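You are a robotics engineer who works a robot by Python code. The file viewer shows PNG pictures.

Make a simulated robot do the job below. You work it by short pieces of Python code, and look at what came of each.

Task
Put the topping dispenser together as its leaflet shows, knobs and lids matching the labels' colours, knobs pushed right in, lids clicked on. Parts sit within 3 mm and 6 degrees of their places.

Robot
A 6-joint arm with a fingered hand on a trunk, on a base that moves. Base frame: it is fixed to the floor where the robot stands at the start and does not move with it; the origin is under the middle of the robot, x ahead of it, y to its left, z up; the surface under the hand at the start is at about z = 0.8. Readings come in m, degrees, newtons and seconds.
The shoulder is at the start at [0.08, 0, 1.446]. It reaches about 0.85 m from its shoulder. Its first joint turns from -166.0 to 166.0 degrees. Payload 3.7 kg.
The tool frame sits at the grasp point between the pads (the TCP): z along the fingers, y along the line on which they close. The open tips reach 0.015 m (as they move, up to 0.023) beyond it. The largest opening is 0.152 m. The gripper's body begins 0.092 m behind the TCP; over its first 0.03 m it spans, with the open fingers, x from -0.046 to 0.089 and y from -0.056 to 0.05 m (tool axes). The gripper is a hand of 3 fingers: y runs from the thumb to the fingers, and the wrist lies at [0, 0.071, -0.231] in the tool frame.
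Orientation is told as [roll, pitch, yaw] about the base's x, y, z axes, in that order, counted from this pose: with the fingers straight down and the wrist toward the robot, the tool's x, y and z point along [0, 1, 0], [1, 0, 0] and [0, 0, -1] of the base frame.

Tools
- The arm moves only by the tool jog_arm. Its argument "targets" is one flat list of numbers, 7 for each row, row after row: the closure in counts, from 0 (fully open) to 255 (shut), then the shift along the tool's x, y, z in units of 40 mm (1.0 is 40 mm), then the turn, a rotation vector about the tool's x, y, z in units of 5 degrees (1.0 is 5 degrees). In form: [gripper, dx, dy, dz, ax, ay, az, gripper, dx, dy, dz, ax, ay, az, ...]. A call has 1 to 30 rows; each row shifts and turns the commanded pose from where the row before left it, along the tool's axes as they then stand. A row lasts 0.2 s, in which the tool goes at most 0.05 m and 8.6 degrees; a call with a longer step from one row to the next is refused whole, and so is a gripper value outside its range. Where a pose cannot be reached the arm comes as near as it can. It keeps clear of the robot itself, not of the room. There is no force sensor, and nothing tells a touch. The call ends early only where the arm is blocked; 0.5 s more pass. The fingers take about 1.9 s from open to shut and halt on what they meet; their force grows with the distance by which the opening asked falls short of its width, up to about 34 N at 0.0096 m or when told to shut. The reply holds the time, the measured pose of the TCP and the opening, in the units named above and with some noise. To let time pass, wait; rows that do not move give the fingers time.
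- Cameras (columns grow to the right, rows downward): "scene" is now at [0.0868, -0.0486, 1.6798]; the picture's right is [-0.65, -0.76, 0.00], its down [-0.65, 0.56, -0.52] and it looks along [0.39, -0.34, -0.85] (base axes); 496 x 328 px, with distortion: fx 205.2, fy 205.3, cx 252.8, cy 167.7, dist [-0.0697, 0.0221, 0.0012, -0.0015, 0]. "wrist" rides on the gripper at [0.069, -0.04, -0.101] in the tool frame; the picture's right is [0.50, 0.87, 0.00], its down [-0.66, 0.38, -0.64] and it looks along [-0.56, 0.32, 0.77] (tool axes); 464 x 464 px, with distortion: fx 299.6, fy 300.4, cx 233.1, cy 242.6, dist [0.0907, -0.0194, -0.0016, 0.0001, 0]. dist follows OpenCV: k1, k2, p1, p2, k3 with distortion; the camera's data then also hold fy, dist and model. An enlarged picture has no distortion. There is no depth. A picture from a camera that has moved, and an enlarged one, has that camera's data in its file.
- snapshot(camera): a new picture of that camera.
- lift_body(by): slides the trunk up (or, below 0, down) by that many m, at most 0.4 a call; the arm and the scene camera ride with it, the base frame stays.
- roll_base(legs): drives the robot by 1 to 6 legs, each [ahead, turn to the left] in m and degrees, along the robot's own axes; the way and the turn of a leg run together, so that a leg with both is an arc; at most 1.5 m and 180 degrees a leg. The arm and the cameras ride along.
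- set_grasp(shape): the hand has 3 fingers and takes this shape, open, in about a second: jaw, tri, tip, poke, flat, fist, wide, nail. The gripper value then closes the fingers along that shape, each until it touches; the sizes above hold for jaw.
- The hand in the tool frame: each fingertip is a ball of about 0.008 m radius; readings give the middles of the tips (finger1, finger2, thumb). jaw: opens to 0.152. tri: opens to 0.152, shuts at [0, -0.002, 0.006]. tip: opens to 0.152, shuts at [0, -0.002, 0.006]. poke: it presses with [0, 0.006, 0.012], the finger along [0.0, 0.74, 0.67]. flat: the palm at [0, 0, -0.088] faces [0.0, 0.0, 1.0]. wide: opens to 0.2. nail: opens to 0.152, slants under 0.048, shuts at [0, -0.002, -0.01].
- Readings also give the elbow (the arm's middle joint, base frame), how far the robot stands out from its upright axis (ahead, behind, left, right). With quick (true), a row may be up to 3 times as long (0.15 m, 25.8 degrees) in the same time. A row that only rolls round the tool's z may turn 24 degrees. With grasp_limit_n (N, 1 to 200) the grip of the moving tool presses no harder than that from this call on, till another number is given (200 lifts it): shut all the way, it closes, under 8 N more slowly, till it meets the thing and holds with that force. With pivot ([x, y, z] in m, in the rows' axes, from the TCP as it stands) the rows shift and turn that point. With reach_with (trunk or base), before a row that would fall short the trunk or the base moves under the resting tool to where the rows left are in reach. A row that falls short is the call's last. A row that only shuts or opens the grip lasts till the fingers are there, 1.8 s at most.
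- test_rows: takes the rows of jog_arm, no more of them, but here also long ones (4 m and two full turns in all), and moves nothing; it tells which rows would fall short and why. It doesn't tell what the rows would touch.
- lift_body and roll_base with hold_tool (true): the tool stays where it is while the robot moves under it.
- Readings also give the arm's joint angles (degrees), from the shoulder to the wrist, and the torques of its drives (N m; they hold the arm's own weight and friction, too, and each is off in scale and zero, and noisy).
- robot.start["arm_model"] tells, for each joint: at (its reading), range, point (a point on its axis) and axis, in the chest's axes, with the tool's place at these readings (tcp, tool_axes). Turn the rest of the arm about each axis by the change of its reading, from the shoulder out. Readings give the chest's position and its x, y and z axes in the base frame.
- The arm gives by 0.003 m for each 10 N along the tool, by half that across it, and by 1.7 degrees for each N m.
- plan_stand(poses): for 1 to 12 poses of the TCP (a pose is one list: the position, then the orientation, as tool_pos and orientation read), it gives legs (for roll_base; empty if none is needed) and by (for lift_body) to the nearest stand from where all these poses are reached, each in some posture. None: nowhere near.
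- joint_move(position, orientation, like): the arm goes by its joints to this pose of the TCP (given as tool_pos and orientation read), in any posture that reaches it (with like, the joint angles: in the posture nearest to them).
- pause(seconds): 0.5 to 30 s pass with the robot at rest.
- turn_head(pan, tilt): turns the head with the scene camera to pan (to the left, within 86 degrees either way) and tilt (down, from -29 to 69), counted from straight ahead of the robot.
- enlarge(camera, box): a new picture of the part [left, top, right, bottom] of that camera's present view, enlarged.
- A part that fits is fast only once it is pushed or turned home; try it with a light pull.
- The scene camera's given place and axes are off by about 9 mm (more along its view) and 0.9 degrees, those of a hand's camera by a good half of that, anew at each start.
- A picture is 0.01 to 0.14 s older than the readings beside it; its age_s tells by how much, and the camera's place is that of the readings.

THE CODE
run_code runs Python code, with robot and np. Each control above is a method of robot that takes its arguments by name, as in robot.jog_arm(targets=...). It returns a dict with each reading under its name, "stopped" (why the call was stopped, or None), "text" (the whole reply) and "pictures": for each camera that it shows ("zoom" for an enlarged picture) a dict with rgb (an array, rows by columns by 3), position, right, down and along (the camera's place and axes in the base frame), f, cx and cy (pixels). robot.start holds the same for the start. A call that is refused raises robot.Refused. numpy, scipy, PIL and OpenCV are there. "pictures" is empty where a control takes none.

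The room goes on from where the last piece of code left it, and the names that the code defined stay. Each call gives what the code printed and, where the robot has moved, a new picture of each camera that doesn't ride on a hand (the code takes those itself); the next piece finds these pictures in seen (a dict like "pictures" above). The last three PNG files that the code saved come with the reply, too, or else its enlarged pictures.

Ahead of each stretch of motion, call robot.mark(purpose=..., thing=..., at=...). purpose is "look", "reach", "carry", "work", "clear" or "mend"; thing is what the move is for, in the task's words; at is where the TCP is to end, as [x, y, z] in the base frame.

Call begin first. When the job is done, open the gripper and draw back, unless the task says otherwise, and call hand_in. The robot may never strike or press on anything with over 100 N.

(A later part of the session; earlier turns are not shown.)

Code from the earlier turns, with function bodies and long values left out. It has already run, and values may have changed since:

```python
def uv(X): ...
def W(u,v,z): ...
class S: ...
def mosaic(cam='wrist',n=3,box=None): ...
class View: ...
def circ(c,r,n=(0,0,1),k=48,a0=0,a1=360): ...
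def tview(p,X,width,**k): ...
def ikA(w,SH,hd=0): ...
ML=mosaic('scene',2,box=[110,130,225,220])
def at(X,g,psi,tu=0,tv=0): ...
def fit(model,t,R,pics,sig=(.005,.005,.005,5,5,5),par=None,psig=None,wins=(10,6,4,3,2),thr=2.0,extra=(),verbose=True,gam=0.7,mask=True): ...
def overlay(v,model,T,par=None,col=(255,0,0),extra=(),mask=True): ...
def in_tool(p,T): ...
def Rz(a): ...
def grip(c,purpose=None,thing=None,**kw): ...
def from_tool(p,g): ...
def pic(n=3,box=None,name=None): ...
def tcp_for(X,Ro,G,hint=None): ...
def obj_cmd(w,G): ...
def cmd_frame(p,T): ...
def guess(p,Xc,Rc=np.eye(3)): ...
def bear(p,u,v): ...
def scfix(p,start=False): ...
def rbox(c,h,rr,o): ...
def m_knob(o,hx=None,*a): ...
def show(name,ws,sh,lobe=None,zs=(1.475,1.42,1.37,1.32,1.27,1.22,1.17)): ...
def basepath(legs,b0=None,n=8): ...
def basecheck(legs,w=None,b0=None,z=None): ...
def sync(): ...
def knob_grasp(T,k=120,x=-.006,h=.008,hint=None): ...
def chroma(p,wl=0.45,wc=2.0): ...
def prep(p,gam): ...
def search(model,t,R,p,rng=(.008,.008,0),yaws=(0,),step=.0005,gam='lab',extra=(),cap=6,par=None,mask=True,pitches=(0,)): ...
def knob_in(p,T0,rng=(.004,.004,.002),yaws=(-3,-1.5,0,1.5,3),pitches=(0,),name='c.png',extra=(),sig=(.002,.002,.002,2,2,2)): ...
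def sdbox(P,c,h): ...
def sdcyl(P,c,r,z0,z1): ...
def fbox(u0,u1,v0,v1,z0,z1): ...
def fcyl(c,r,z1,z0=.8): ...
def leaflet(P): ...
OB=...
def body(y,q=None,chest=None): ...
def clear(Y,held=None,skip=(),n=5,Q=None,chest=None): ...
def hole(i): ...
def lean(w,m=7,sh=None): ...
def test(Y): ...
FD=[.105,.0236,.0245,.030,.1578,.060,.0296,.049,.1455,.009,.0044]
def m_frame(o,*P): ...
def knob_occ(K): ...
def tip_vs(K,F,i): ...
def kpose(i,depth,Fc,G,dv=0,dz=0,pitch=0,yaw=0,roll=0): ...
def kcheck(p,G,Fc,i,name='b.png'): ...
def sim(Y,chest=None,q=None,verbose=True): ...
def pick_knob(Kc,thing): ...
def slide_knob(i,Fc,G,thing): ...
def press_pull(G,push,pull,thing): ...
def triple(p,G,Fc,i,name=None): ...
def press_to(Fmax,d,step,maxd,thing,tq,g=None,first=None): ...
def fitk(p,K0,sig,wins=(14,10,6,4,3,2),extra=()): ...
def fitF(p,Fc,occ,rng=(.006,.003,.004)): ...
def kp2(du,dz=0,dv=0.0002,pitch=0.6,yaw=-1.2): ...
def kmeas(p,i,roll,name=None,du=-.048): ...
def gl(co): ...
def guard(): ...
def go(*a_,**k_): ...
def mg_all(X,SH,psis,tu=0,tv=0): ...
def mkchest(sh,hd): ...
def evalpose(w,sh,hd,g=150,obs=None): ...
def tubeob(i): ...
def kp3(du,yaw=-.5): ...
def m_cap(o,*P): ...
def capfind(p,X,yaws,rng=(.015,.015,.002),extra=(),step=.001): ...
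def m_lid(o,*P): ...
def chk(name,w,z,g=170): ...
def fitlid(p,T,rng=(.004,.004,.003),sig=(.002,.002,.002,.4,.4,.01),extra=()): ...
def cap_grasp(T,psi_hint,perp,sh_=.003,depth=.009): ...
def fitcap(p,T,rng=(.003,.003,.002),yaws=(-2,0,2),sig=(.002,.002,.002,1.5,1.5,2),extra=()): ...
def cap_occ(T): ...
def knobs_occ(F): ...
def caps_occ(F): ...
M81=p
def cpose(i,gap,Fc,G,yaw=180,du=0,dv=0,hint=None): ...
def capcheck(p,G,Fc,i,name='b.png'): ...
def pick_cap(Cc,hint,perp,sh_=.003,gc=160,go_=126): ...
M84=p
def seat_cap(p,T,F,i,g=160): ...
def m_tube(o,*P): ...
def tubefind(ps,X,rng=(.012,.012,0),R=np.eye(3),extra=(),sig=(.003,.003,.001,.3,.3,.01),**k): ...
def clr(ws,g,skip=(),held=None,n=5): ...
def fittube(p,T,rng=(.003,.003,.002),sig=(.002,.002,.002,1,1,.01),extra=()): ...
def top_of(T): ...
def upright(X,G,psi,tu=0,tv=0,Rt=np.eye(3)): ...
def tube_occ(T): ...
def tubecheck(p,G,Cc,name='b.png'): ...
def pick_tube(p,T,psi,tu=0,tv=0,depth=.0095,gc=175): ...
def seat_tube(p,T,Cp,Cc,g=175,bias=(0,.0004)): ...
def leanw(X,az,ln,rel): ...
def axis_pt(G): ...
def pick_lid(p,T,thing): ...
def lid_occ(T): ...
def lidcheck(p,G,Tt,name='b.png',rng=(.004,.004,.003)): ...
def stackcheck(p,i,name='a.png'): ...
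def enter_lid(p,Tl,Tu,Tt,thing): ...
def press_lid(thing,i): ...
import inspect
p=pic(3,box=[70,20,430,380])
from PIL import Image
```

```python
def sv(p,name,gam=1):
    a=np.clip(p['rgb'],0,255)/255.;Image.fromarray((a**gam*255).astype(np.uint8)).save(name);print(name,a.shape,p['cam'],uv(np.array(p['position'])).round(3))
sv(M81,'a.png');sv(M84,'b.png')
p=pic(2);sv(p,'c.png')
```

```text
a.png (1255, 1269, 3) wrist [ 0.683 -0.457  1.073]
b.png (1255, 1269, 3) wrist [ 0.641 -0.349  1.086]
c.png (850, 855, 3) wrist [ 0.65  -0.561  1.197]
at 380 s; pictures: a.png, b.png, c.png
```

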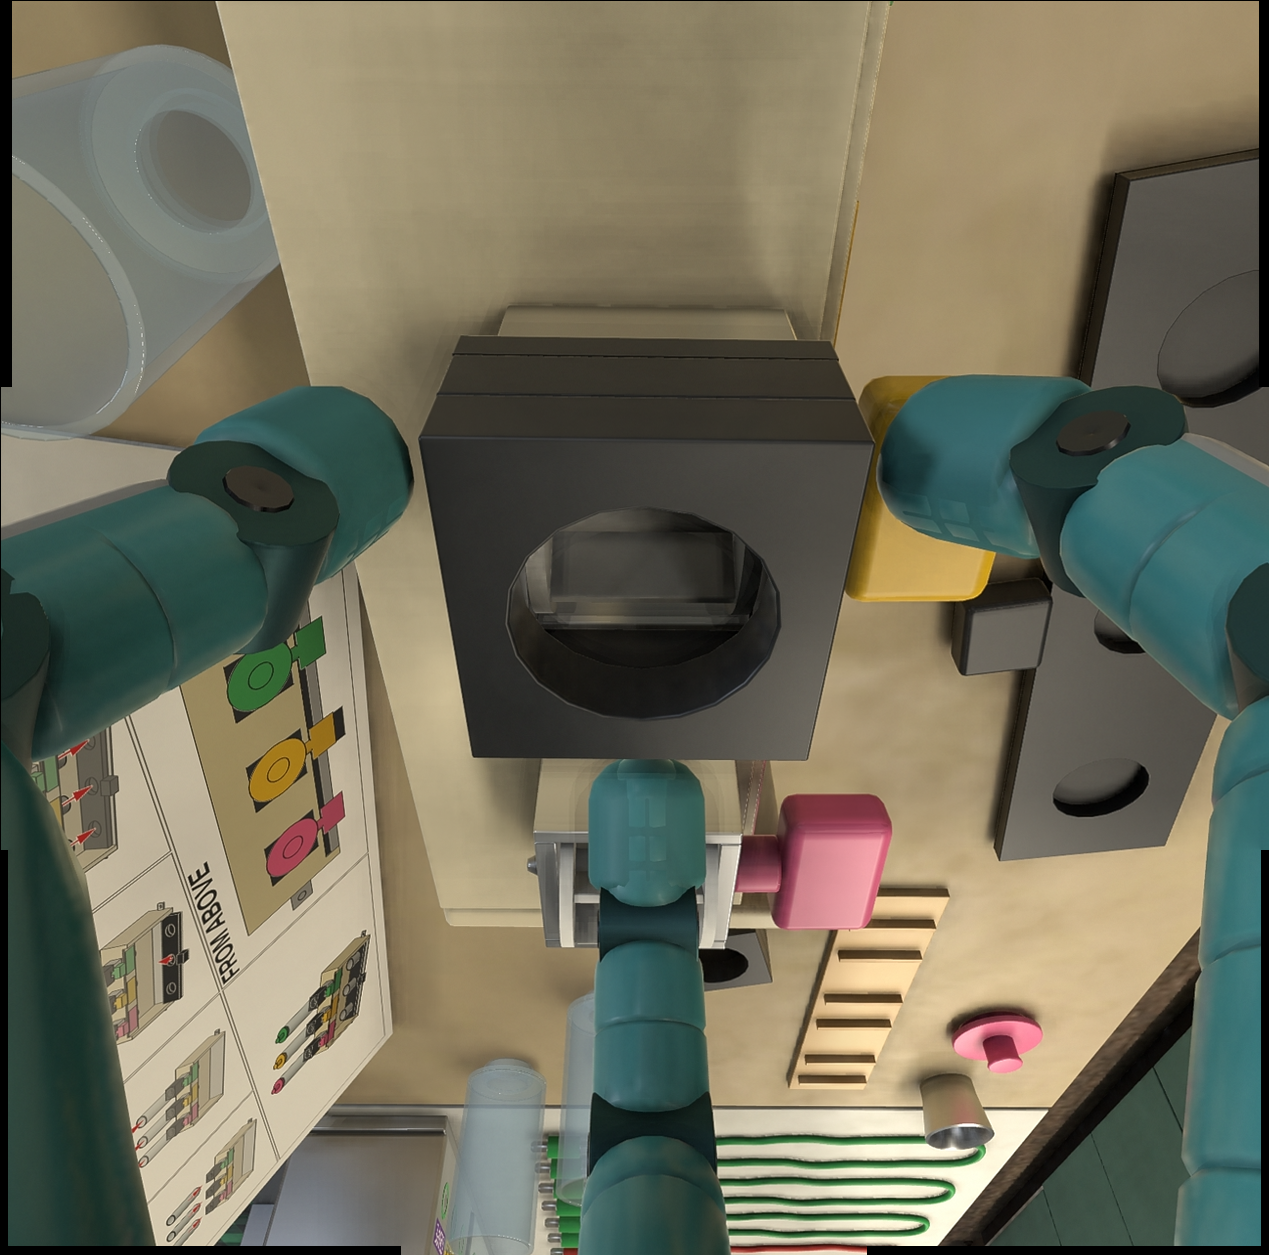

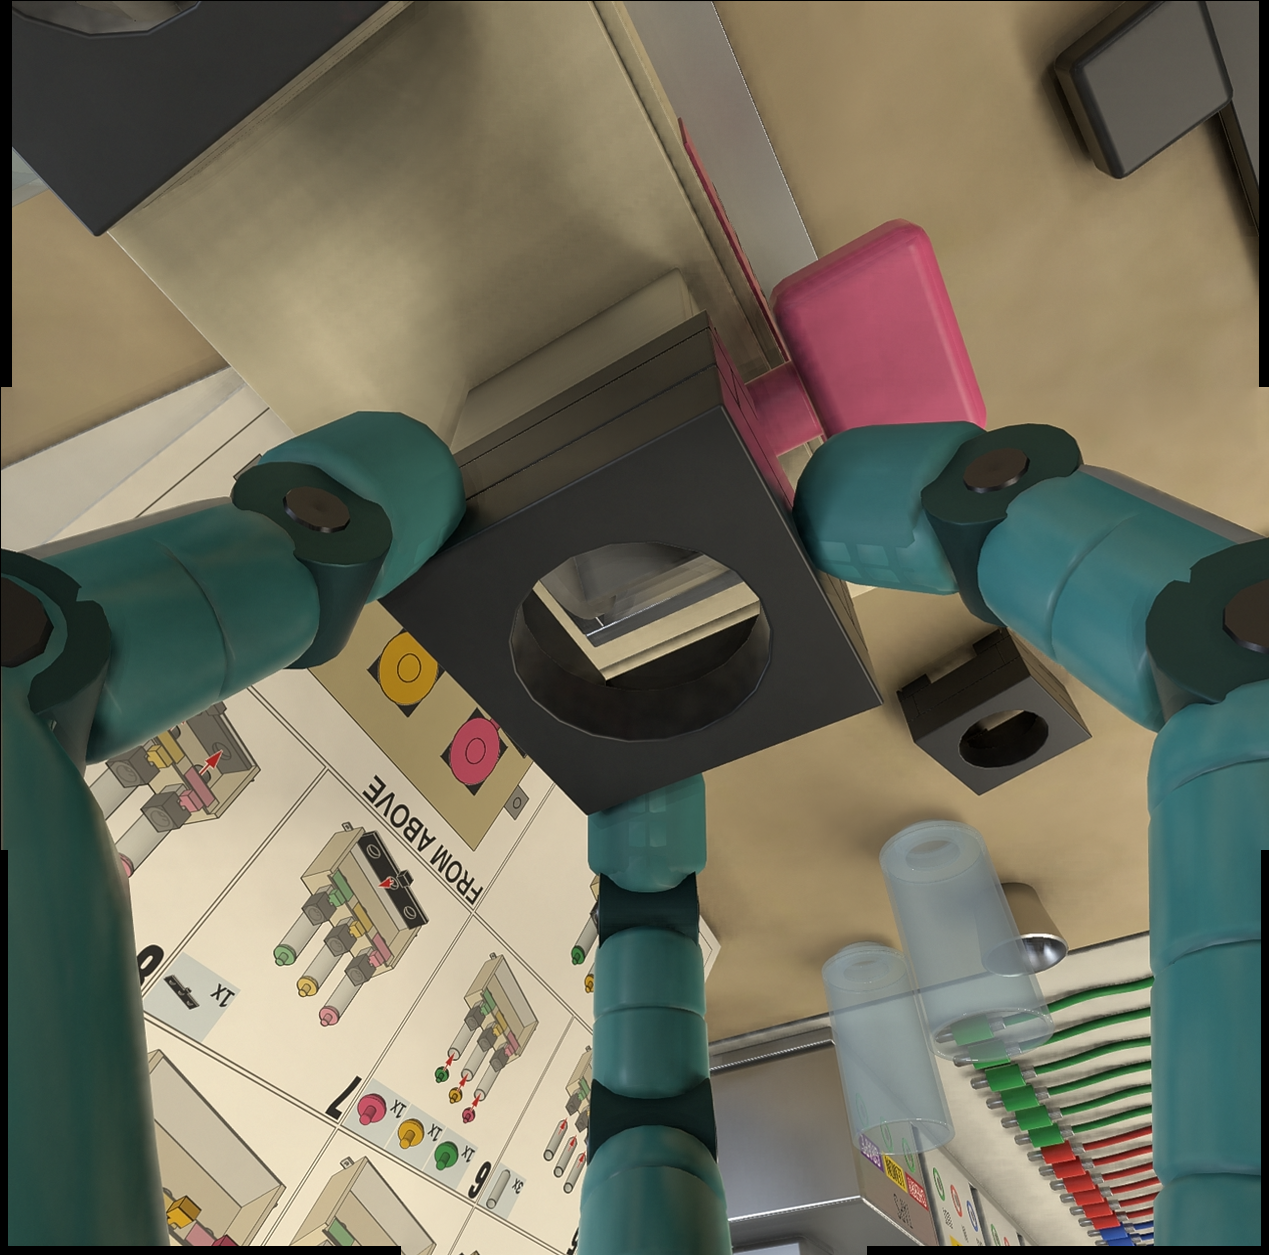

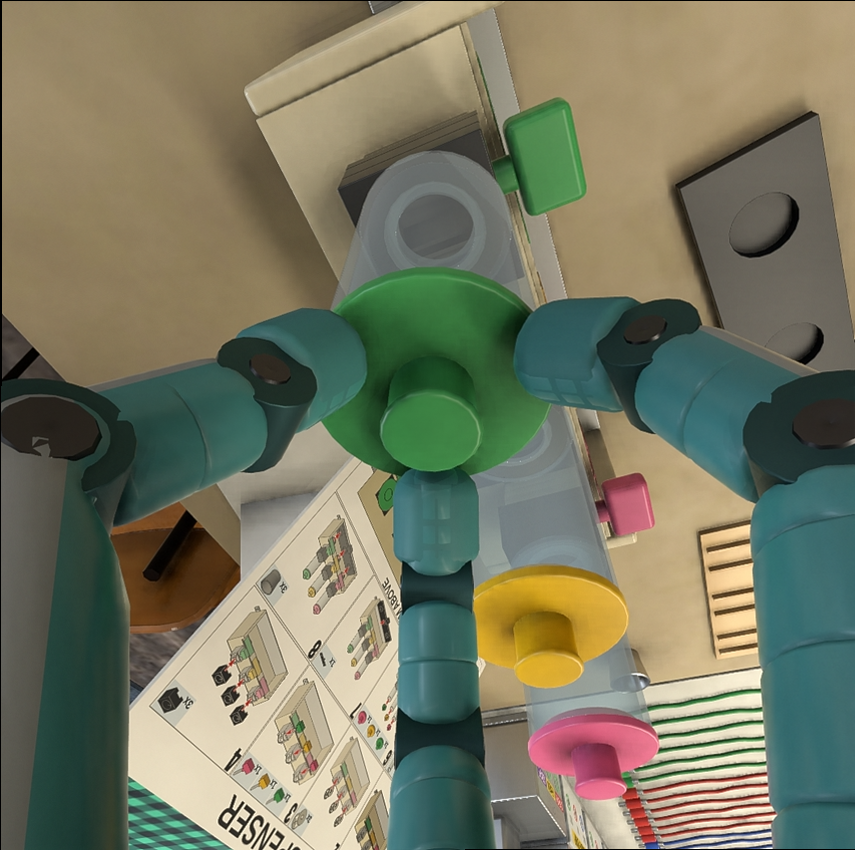

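```python
PW=p
Xt=np.array([0.487,-0.26,0.812])
def visible(p,X):
    c=uv(np.array(p['position']));d=W(*X)-np.array(p['position']);z=d@np.array(p['along'])
    x=p['cx']+p['f']*(d@np.array(p['right']))/z;y=p['cy']+p['f']*(d@np.array(p['down']))/z
    return z>0 and 0<x<p['rgb'].shape[1] and 0<y<p['rgb'].shape[0], np.linalg.norm(d), p['f']/np.linalg.norm(d)/1000
names=sorted([k for k in globals() if k[0]=='M' and k[1:].isdigit() and isinstance(globals()[k],dict) and 'rgb' in globals()[k]],key=lambda s:int(s[1:]))
print(len(names),names[-1])
for lab,X in [('handle',(0.5417,-0.2482,0.82)),('recR',(0.505,-0.362,0.812)),('recM',(0.487,-0.26,0.812)),('recL',(0.468,-0.156,0.812)),('cupF',(0.455,0.2,0.83)),('cupM',(0.672,0.154,0.83)),('cupB',(0.94,0.171,0.83))]:
    L=[(round(visible(globals()[k],X)[2],1),k) for k in names if visible(globals()[k],X)[0]]
    print(lab,sorted(L)[::-1][:14])
```

```text
118 M118
handle [(np.float64(5.2), 'M27'), (np.float64(5.0), 'M53'), (np.float64(3.7), 'M59'), (np.float64(3.7), 'M56'), (np.float64(3.7), 'M55'), (np.float64(3.7), 'M44'), (np.float64(3.7), 'M43'), (np.float64(3.7), 'M42'), (np.float64(3.6), 'M52'), (np.float64(3.5), 'M54'), (np.float64(3.5), 'M16'), (np.float64(3.5), 'M111'), (np.float64(3.4), 'M26'), (np.float64(3.4), 'M112')]
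recR [(np.float64(5.9), 'M53'), (np.float64(5.1), 'M115'), (np.float64(4.4), 'M59'), (np.float64(4.2), 'M55'), (np.float64(4.2), 'M54'), (np.float64(3.9), 'M33'), (np.float64(3.5), 'M75'), (np.float64(3.5), 'M68'), (np.float64(3.4), 'M117'), (np.float64(3.4), 'M111'), (np.float64(3.4), 'M110'), (np.float64(3.3), 'M116'), (np.float64(3.3), 'M112'), (np.float64(3.3), 'M109')]
recM [(np.float64(4.9), 'M53'), (np.float64(3.5), 'M54'), (np.float64(3.3), 'M26'), (np.float64(3.2), 'M33'), (np.float64(3.2), 'M16'), (np.float64(3.2), 'M112'), (np.float64(3.2), 'M111'), (np.float64(3.2), 'M110'), (np.float64(3.2), 'M109'), (np.float64(3.2), 'M108'), (np.float64(3.1), 'M117'), (np.float64(3.0), 'M15'), (np.float64(3.0), 'M116'), (np.float64(2.7), 'M94')]
recL [(np.float64(3.4), 'M3'), (np.float64(3.0), 'M111'), (np.float64(2.9), 'M112'), (np.float64(2.9), 'M110'), (np.float64(2.9), 'M109'), (np.float64(2.9), 'M108'), (np.float64(2.8), 'M16'), (np.float64(2.8), 'M1'), (np.float64(2.7), 'M26'), (np.float64(2.7), 'M15'), (np.float64(2.7), 'M117'), (np.float64(2.7), 'M116'), (np.float64(2.5), 'M2'), (np.float64(2.4), 'M94')]
cupF [(np.float64(6.3), 'M18'), (np.float64(5.6), 'M0'), (np.float64(4.4), 'M17'), (np.float64(4.4), 'M106'), (np.float64(3.1), 'M13'), (np.float64(2.9), 'M1'), (np.float64(2.7), 'M98'), (np.float64(2.6), 'M4'), (np.float64(2.5), 'M3'), (np.float64(2.2), 'M102'), (np.float64(2.1), 'M87'), (np.float64(2.1), 'M111'), (np.float64(2.1), 'M110'), (np.float64(2.0), 'M97')]
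cupM [(np.float64(4.5), 'M98'), (np.float64(4.1), 'M102'), (np.float64(3.5), 'M0'), (np.float64(3.2), 'M97'), (np.float64(3.2), 'M101'), (np.float64(3.0), 'M87'), (np.float64(2.5), 'M103'), (np.float64(2.3), 'M27'), (np.float64(2.3), 'M112'), (np.float64(2.3), 'M111'), (np.float64(2.3), 'M110'), (np.float64(2.3), 'M109'), (np.float64(2.3), 'M108'), (np.float64(2.2), 'M82')]
cupB [(np.float64(2.1), 'M0'), (np.float64(1.9), 'M117'), (np.float64(1.9), 'M116'), (np.float64(1.6), 'M94'), (np.float64(1.5), 'M105'), (np.float64(1.4), 'M118'), (np.float64(1.3), 'M99'), (np.float64(1.3), 'M86'), (np.float64(1.3), 'M85'), (np.float64(1.3), 'M84'), (np.float64(1.3), 'M33'), (np.float64(1.3), 'M104'), (np.float64(1.3), 'M100'), (np.float64(1.2), 'M96')]
at 380 s; pictures: none, as the robot has not moved
```

```python
from PIL import ImageDraw
def sheet(ks,X,width,size=400,cols=4,gamma=.6,name='a.png'):
    rows=(len(ks)+cols-1)//cols;im=Image.new('RGB',(cols*size,rows*size))
    for i,k in enumerate(ks):
        q=globals()[k] if isinstance(k,str) else k
        v=View(q,np.array(X),width,size=size,gamma=gamma);t=v.im.copy();ImageDraw.Draw(t).text((4,4),(k if isinstance(k,str) else '')+' '+str(uv(np.array(q['position'])).round(2)),fill=(255,255,0));im.paste(t,((i%cols)*size,(i//cols)*size))
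    im.save(name)
sheet(['M53','M27','M59','M55','M44','M16','M111','M26','M75','M108','M81','M54','M33','M94','M5','M115'],(0.515,-0.28,0.815),0.25)
```

```text
Traceback (most recent call last):
  File "code228", line 8, in <module>
    sheet(['M53','M27','M59','M55','M44','M16','M111','M26','M75','M108','M81','M54','M33','M94','M5','M115'],(0.515,-0.28,0.815),0.25)
    ~~~~~^^^^^^^^^^^^^^^^^^^^^^^^^^^^^^^^^^^^^^^^^^^^^^^^^^^^^^^^^^^^^^^^^^^^^^^^^^^^^^^^^^^^^^^^^^^^^^^^^^^^^^^^^^^^^^^^^^^^^^^^^^^^^^
  File "code228", line 6, in sheet
    v=View(q,np.array(X),width,size=size,gamma=gamma);t=v.im.copy();ImageDraw.Draw(t).text((4,4),(k if isinstance(k,str) else '')+' '+str(uv(np.array(q['position'])).round(2)),fill=(255,255,0));im.paste(t,((i%cols)*size,(i//cols)*size))
                                                                    ~~~~~~~~~~~~~~^^^
AttributeError: 'numpy.ndarray' object has no attribute '_ensure_mutable'
at 380 s; pictures: none, as the robot has not moved
```

```python
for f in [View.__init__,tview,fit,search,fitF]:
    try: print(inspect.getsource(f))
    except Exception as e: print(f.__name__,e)
def sheet(ks,X,width,size=400,cols=4,gamma=.6,name='a.png'):
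    rows=(len(ks)+cols-1)//cols;im=Image.new('RGB',(cols*size,rows*size))
    for i,k in enumerate(ks):
        q=globals()[k] if isinstance(k,str) else k
        v=View(q,np.array(X),width,size=size,gamma=gamma);t=Image.fromarray(np.clip(v.im,0,255).astype(np.uint8));ImageDraw.Draw(t).text((4,4),(k if isinstance(k,str) else '')+' '+str(uv(np.array(q['position'])).round(2)),fill=(255,255,0));im.paste(t,((i%cols)*size,(i//cols)*size))
    im.save(name)
sheet(['M53','M27','M59','M55','M44','M16','M111','M26','M75','M108','M81','M54','M33','M94','M5','M115'],(0.515,-0.28,0.815),0.25)
```

```text
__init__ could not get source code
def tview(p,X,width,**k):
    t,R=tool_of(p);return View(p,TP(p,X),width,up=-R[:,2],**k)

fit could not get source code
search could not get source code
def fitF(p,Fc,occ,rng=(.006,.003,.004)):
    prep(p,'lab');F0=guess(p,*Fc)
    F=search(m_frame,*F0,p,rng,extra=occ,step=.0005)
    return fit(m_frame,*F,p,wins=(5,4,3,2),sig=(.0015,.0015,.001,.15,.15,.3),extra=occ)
at 380 s; pictures: a.png
```

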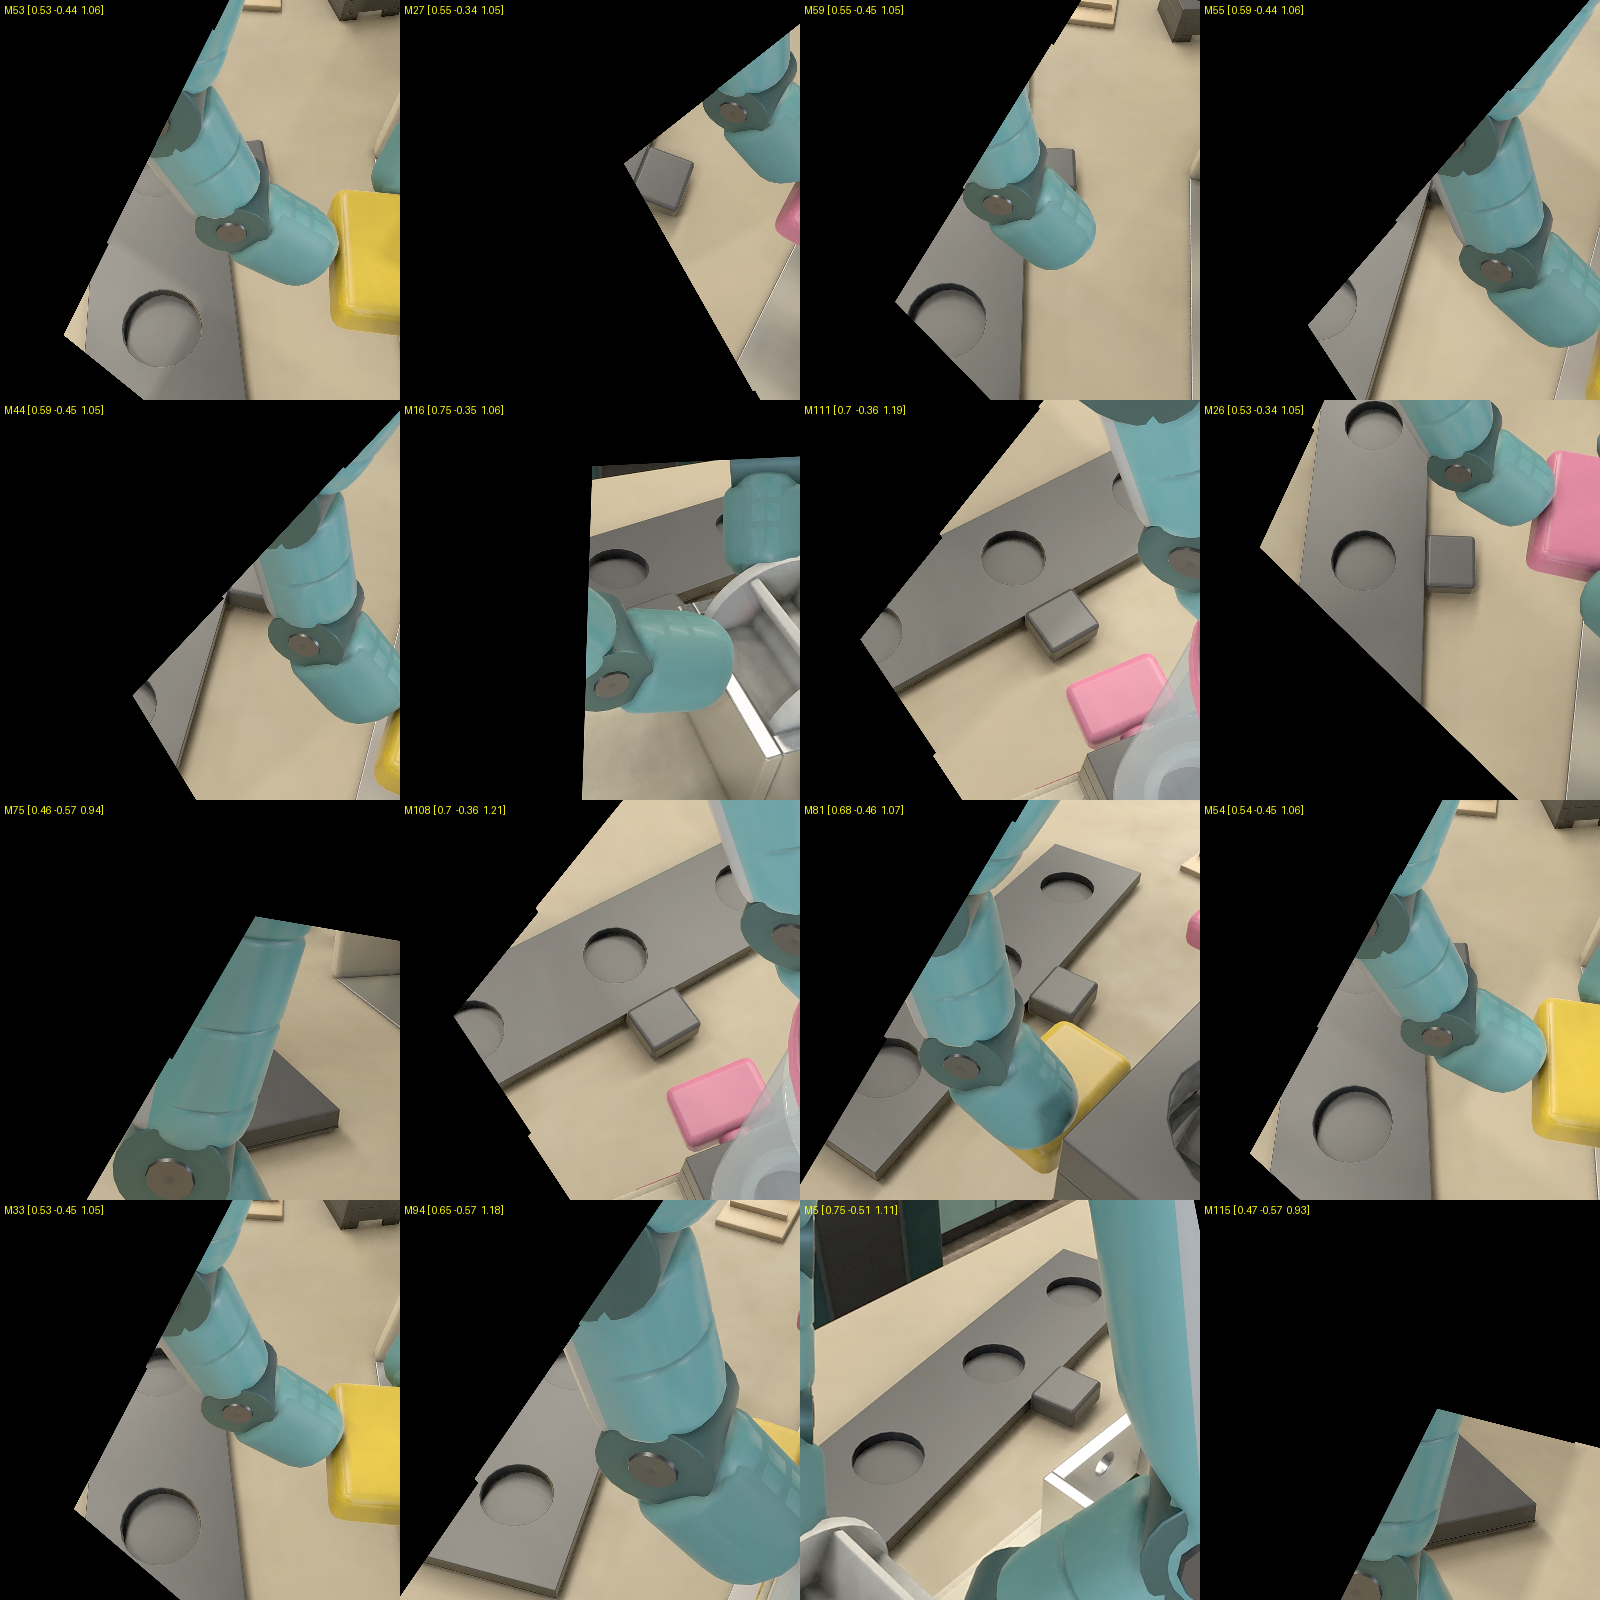

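```python
YP=np.array([.040,.1565,.011,.0205,0.,.105,.008,.030,.0175,.008,.002])
def m_tray(o,*P):
    a,b,t,rr,xr,s,dr,hl,hb,hz,rd=P if P else YP
    L=np.linspace
    cs=[L([q*a,-b*.98,0],[q*a,b*.98,0],150) for q in(1,-1)]+[L([-a*.95,q*b,0],[a*.95,q*b,0],50) for q in(1,-1)]
    cs+=[L([q*a,-b*.98,-t],[q*a,b*.98,-t],60) for q in(1,-1)]+[L([-a*.95,q*b,-t],[a*.95,q*b,-t],25) for q in(1,-1)]
    cs+=[L([q*a,r_*b,-t*.1],[q*a,r_*b,-t*.9],6) for q in(1,-1) for r_ in(1,-1)]
    cs+=[circ([xr,k*s,0],rr,k=64) for k in(1,0,-1)]
    c2,occ=rbox([-a-hl/2,0,(hz-t)/2],[hl/2,hb,(hz+t)/2],rd,o)
    return cs+c2,occ+[('box',np.array([0,0,-t/2]),[a,b,t/2])]
Ty=(np.array([0.4871,-0.2591,0.814]),Rz(190.2))
res={}
ims=[]
for k in ['M5','M108','M81','M26','M94','M111']:
    q=globals()[k];chroma(q,wl=1.5,wc=1.0)
    T=search(m_tray,*Ty,q,(.005,.005,0),yaws=(-1,0,1),step=.001)
    T=fit(m_tray,*T,q,wins=(7,5,4,3),sig=(.003,.003,.001,.3,.3,1.5),gam='lab');res[k]=T
    ims.append(np.asarray(overlay(View(q,T[0]+[.01,0,0],0.27,size=600,gamma=.6),m_tray,T).im))
Image.fromarray(np.vstack([np.hstack(ims[:3]),np.hstack(ims[3:])]).astype(np.uint8)).save('a.png')
```

```text
fit [ 0.4846 -0.256   0.8137] shift mm [-1.5  0.1 -0.3] turn [ 0.4  0.  -0.2] +- [0.5 0.5 0.6 0.1 0.2 0.1]  n 452/635 med 0.53
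fit [ 0.4859 -0.2579  0.8117] shift mm [-2.2  0.2 -2.3] turn [-0.1 -0.4 -0. ] +- [0.3 0.2 0.5 0.2 0.2 0.1]  n 327/478 med 0.40
fit [ 0.4846 -0.2578  0.8132] shift mm [-1.5  1.3 -0.8] turn [-0.3 -0.3  0.1] +- [0.3 0.3 0.5 0.1 0.2 0.1]  n 384/538 med 0.37
fit [ 0.4868 -0.259   0.8148] shift mm [-0.3  0.1  0.8] turn [-0.4 -0.1  0.2] +- [0.1 0.2 0.3 0.2 0.3 0.1]  n 263/414 med 0.59
fit [ 0.4841 -0.2592  0.8131] shift mm [ 0.  -0.1 -0.9] turn [-0.2 -0.   0.1] +- [0.5 0.4 0.7 0.3 0.3 0.2]  n 142/219 med 0.63
fit [ 0.4895 -0.2603  0.8148] shift mm [ 0.4 -0.2  0.8] turn [ 0.1  0.5 -0.4] +- [0.3 0.2 0.5 0.2 0.2 0.1]  n 301/439 med 0.62
at 380 s; pictures: a.png
```

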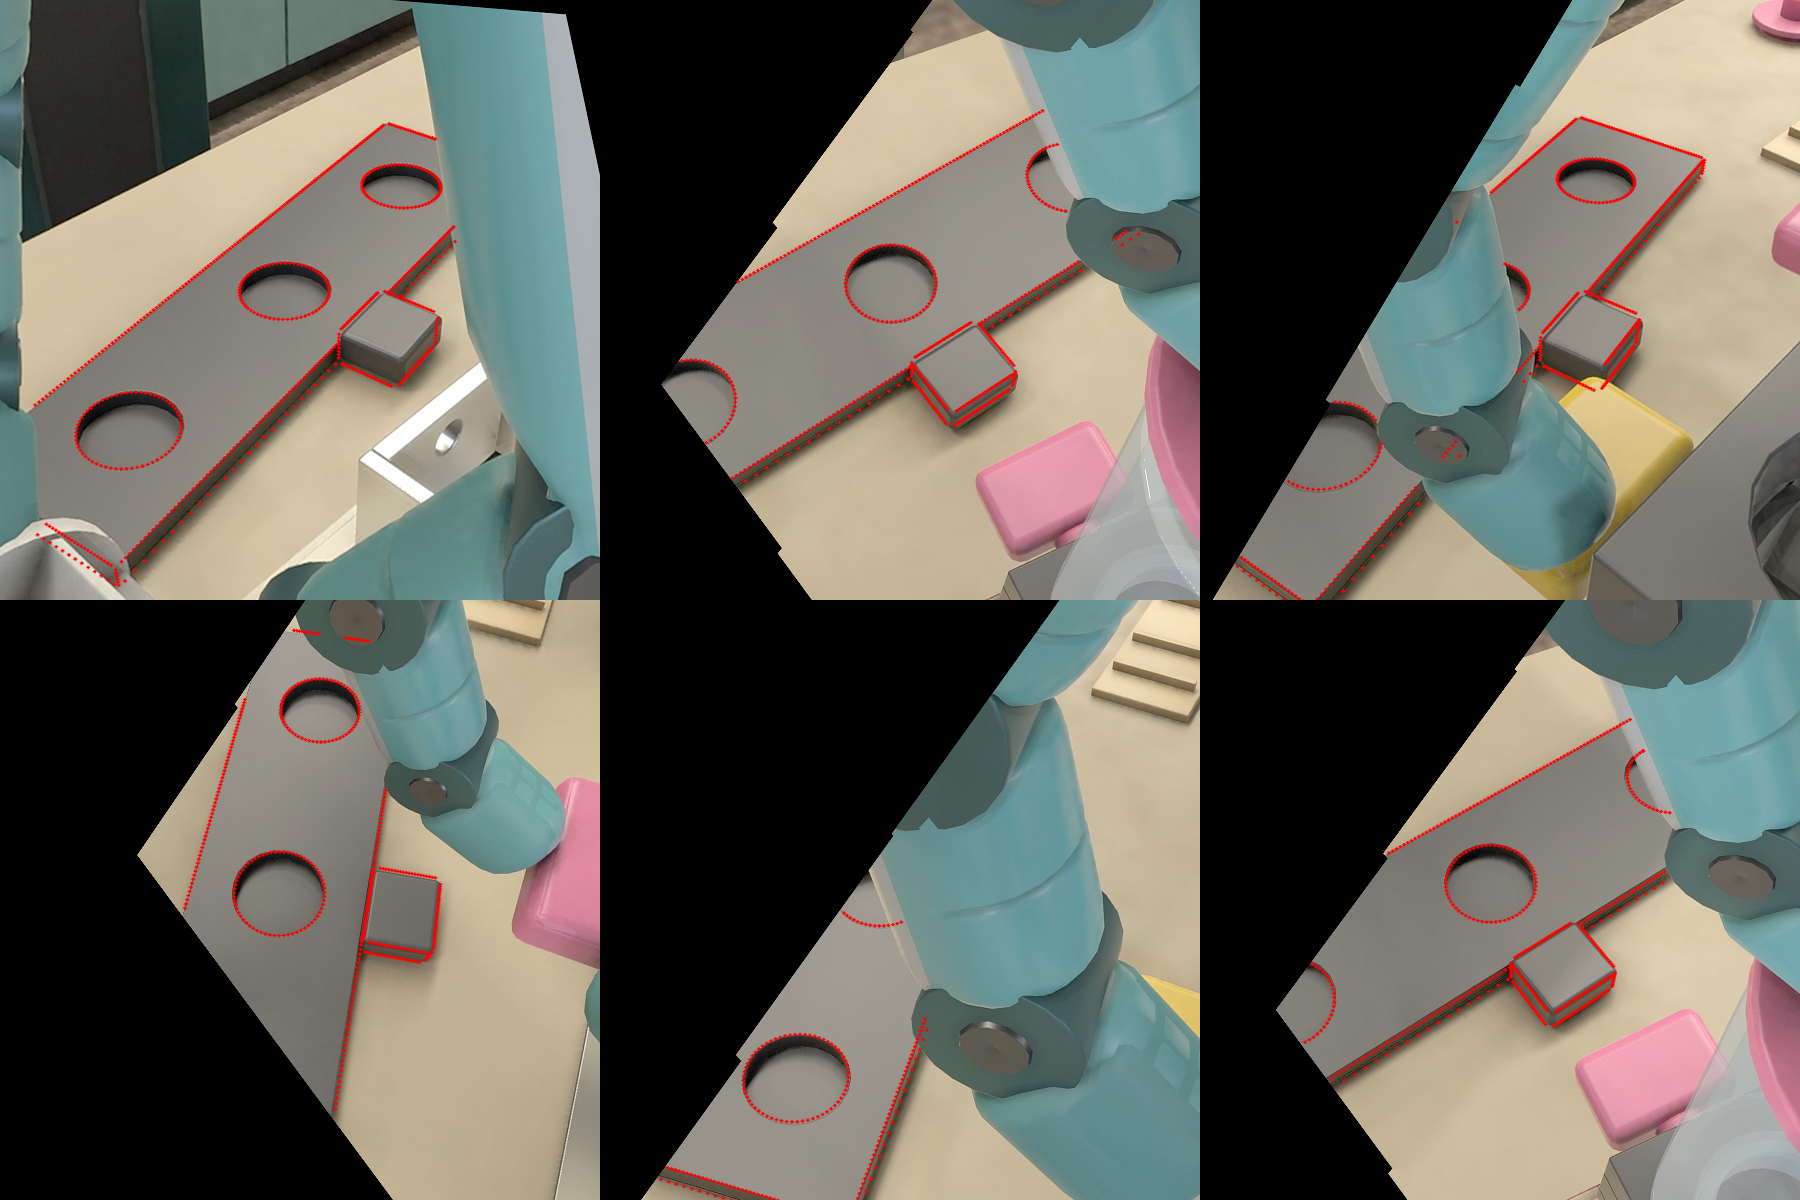

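```python
psig=np.array([.002,.002,.002,.001,.001,1e-5,1e-5,.002,.002,.002,.0005])
out=[];ims=[]
for k in ['M5','M108','M81','M26','M111','M109']:
    q=globals()[k];chroma(q,wl=1.5,wc=1.0)
    T=res.get(k,res['M108'])
    r_=fit(m_tray,*T,q,par=YP,psig=psig,wins=(6,5,4,3,2,2),sig=(.003,.003,.003,.3,.3,1.5),gam='lab');out.append(r_);print(k,len(r_),(r_[-1]*1e3).round(1))
    ims.append(np.asarray(overlay(View(q,r_[0]+[.04,.008,0],0.12,size=600,gamma=.6),m_tray,r_[:2],par=r_[-1]).im))
Image.fromarray(np.vstack([np.hstack(ims[:3]),np.hstack(ims[3:])]).astype(np.uint8)).save('a.png')
sheet(['M75','M115','M84','M5'],(0.545,-0.40,0.81),0.06,size=600,cols=2,name='b.png',gamma=.5)
```

```text
fit [ 0.4847 -0.2559  0.8139] shift mm [0.1 0.1 0.3] turn [0.  0.  0.1] +- [0.9 0.8 1.1 0.2 0.2 0.1] [ 39.67 155.58  10.06  20.9   -0.23 105.     8.    31.52  19.06   5.24   2.04] n 585/639 med 0.09
M5 3 [ 39.7 155.6  10.1  20.9  -0.2 105.    8.   31.5  19.1   5.2   2. ]
fit [ 0.4868 -0.2584  0.8132] shift mm [ 0.9 -0.5  1.5] turn [-0.1 -0.1  0.1] +- [0.4 0.2 0.8 0.2 0.3 0.1] [ 39.82 156.5   10.18  21.06  -0.26 105.     8.    28.71  17.74   5.45   2.44] n 422/478 med 0.22
M108 3 [ 39.8 156.5  10.2  21.1  -0.3 105.    8.   28.7  17.7   5.5   2.4]
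fit [ 0.4853 -0.2588  0.8141] shift mm [ 0.8 -1.   1. ] turn [ 0. -0.  0.] +- [0.7 0.6 0.9 0.2 0.2 0.1] [ 39.78 155.79   9.29  20.91  -0.28 105.     8.    28.59  17.93   5.1    2.48] n 485/541 med 0.22
M81 3 [ 39.8 155.8   9.3  20.9  -0.3 105.    8.   28.6  17.9   5.1   2.5]
fit [ 0.4865 -0.2583  0.8129] shift mm [-0.3  0.7 -1.9] turn [ 0.   0.1 -0.2] +- [0.2 0.4 1.  0.2 0.3 0.1] [ 40.47 156.04  11.07  21.03   0.6  105.     8.    30.3   17.11   7.31   2.  ] n 374/410 med 0.20
M26 3 [ 40.5 156.   11.1  21.    0.6 105.    8.   30.3  17.1   7.3   2. ]
fit [ 0.4879 -0.26    0.8132] shift mm [-1.6  0.4 -1.6] turn [-0.2 -0.2  0.2] +- [0.5 0.2 0.8 0.2 0.3 0.1] [ 39.48 156.5   10.18  21.    -0.16 105.     8.    32.24  17.66   6.73   2.45] n 386/442 med 0.24
M111 3 [ 39.5 156.5  10.2  21.   -0.2 105.    8.   32.2  17.7   6.7   2.5]
fit [ 0.4873 -0.2589  0.8127] shift mm [ 1.4 -1.   1. ] turn [ 0.   0.1 -0.1] +- [0.5 0.2 0.8 0.2 0.3 0.1] [ 39.78 156.5   10.8   21.06  -0.3  105.     8.    29.96  17.04   8.19   1.88] n 403/464 med 0.11
M109 3 [ 39.8 156.5  10.8  21.1  -0.3 105.    8.   30.   17.    8.2   1.9]
at 380 s; pictures: a.png, b.png
```

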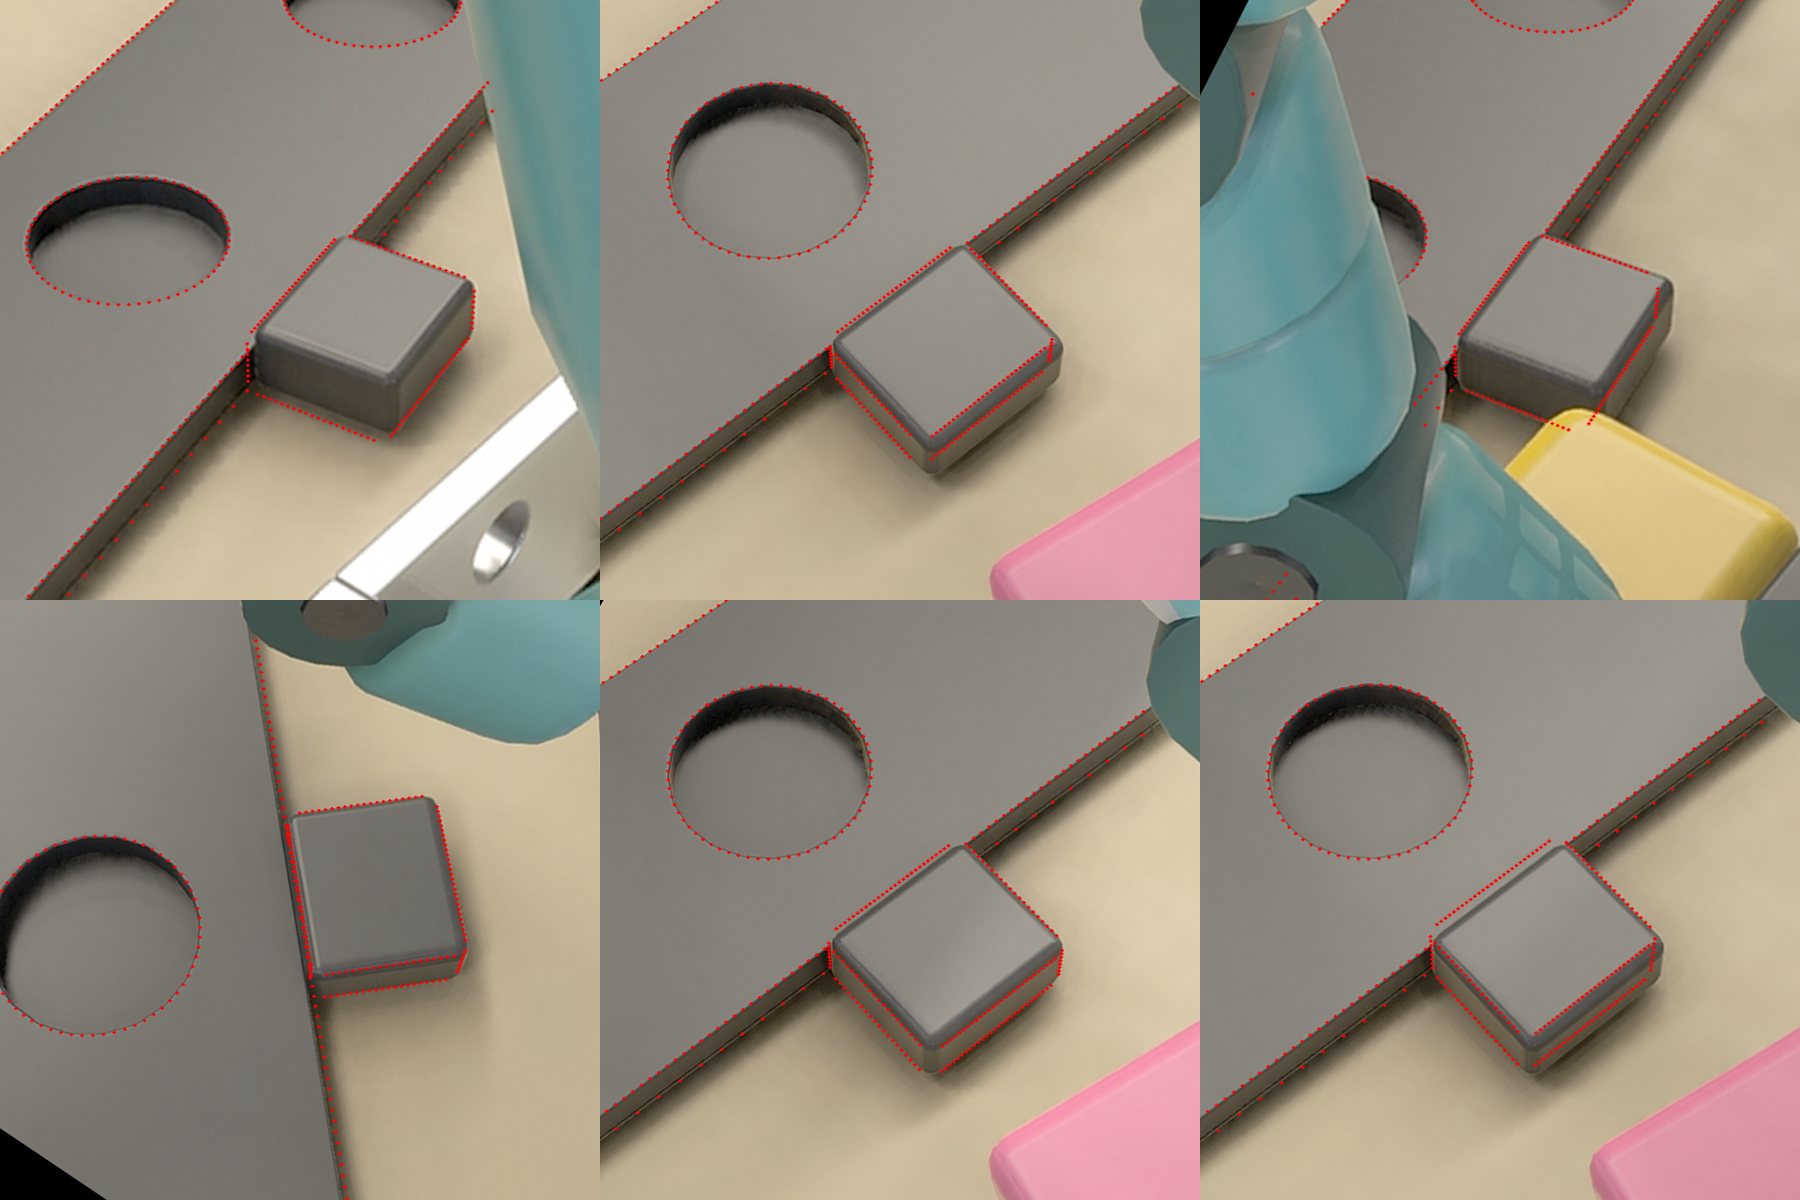

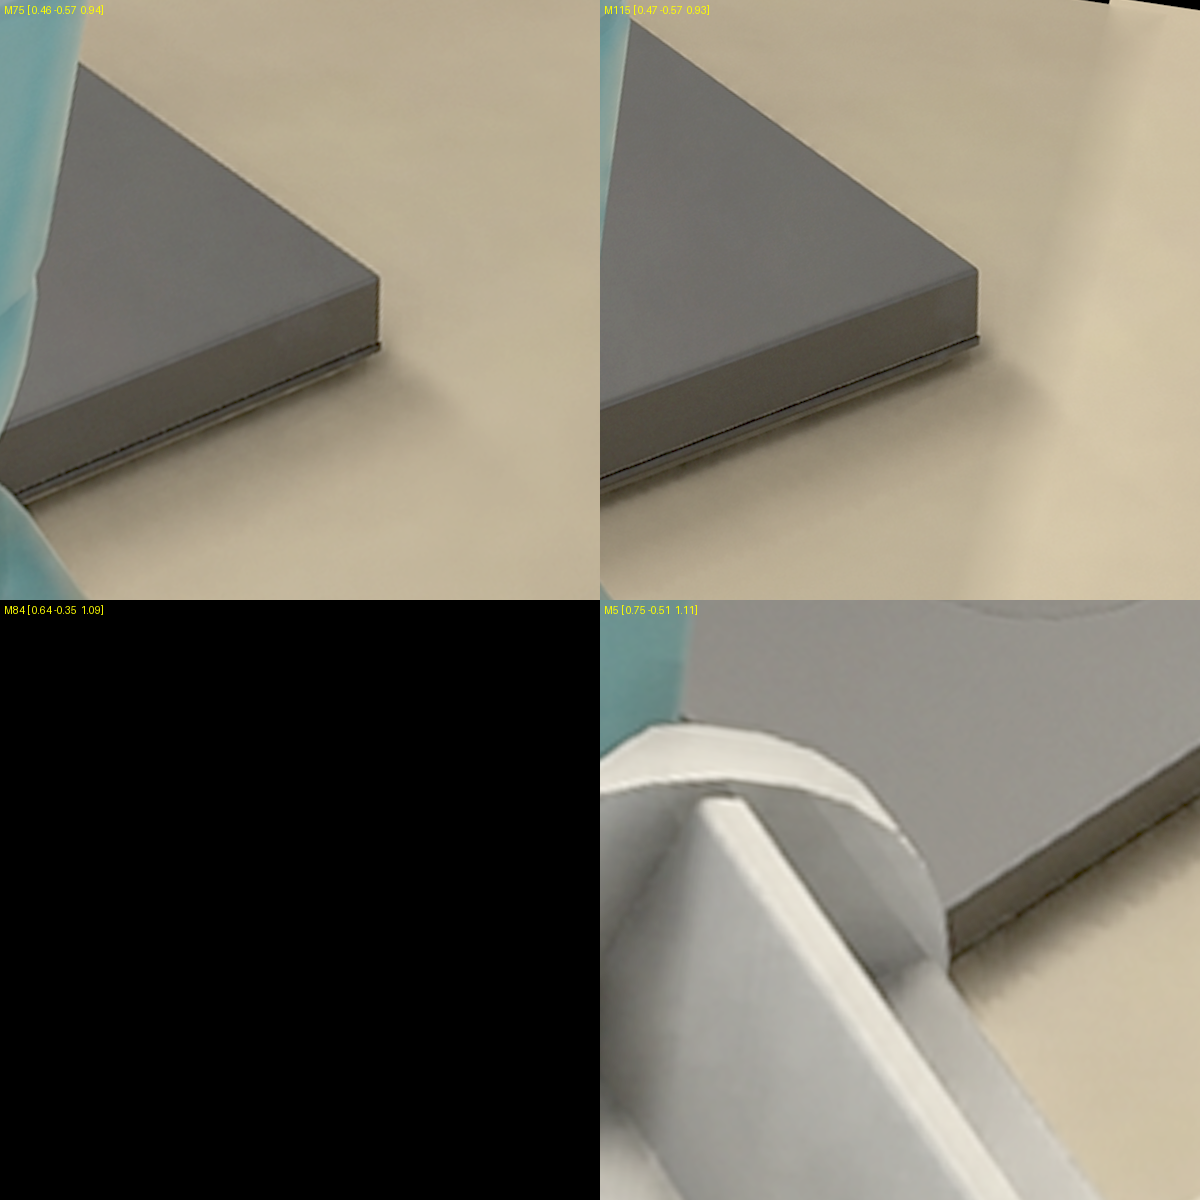

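```python
YP=np.array([.0398,.1559,.0085,.021,0.,.105,.008,.032,.017,.005,.002])
print(np.array(FD).round(4))
sheet(['M106','M18','M17','M0','M98','M102','M81','M87'],(0.455,0.2,0.825),0.11,size=450,cols=4,name='a.png',gamma=.9)
sheet(['M98','M102','M97','M101','M87','M103','M0','M86'],(0.672,0.154,0.825),0.11,size=450,cols=4,name='b.png',gamma=.9)
sheet(['M0','ML','M117','M94','M105','M47','M99','M86'],(0.94,0.171,0.825),0.13,size=450,cols=4,name='c.png',gamma=.9)
```

```text
[0.105  0.0236 0.0245 0.03   0.1578 0.06   0.0296 0.049  0.1455 0.009  0.0044]
at 380 s; pictures: a.png, b.png, c.png
```

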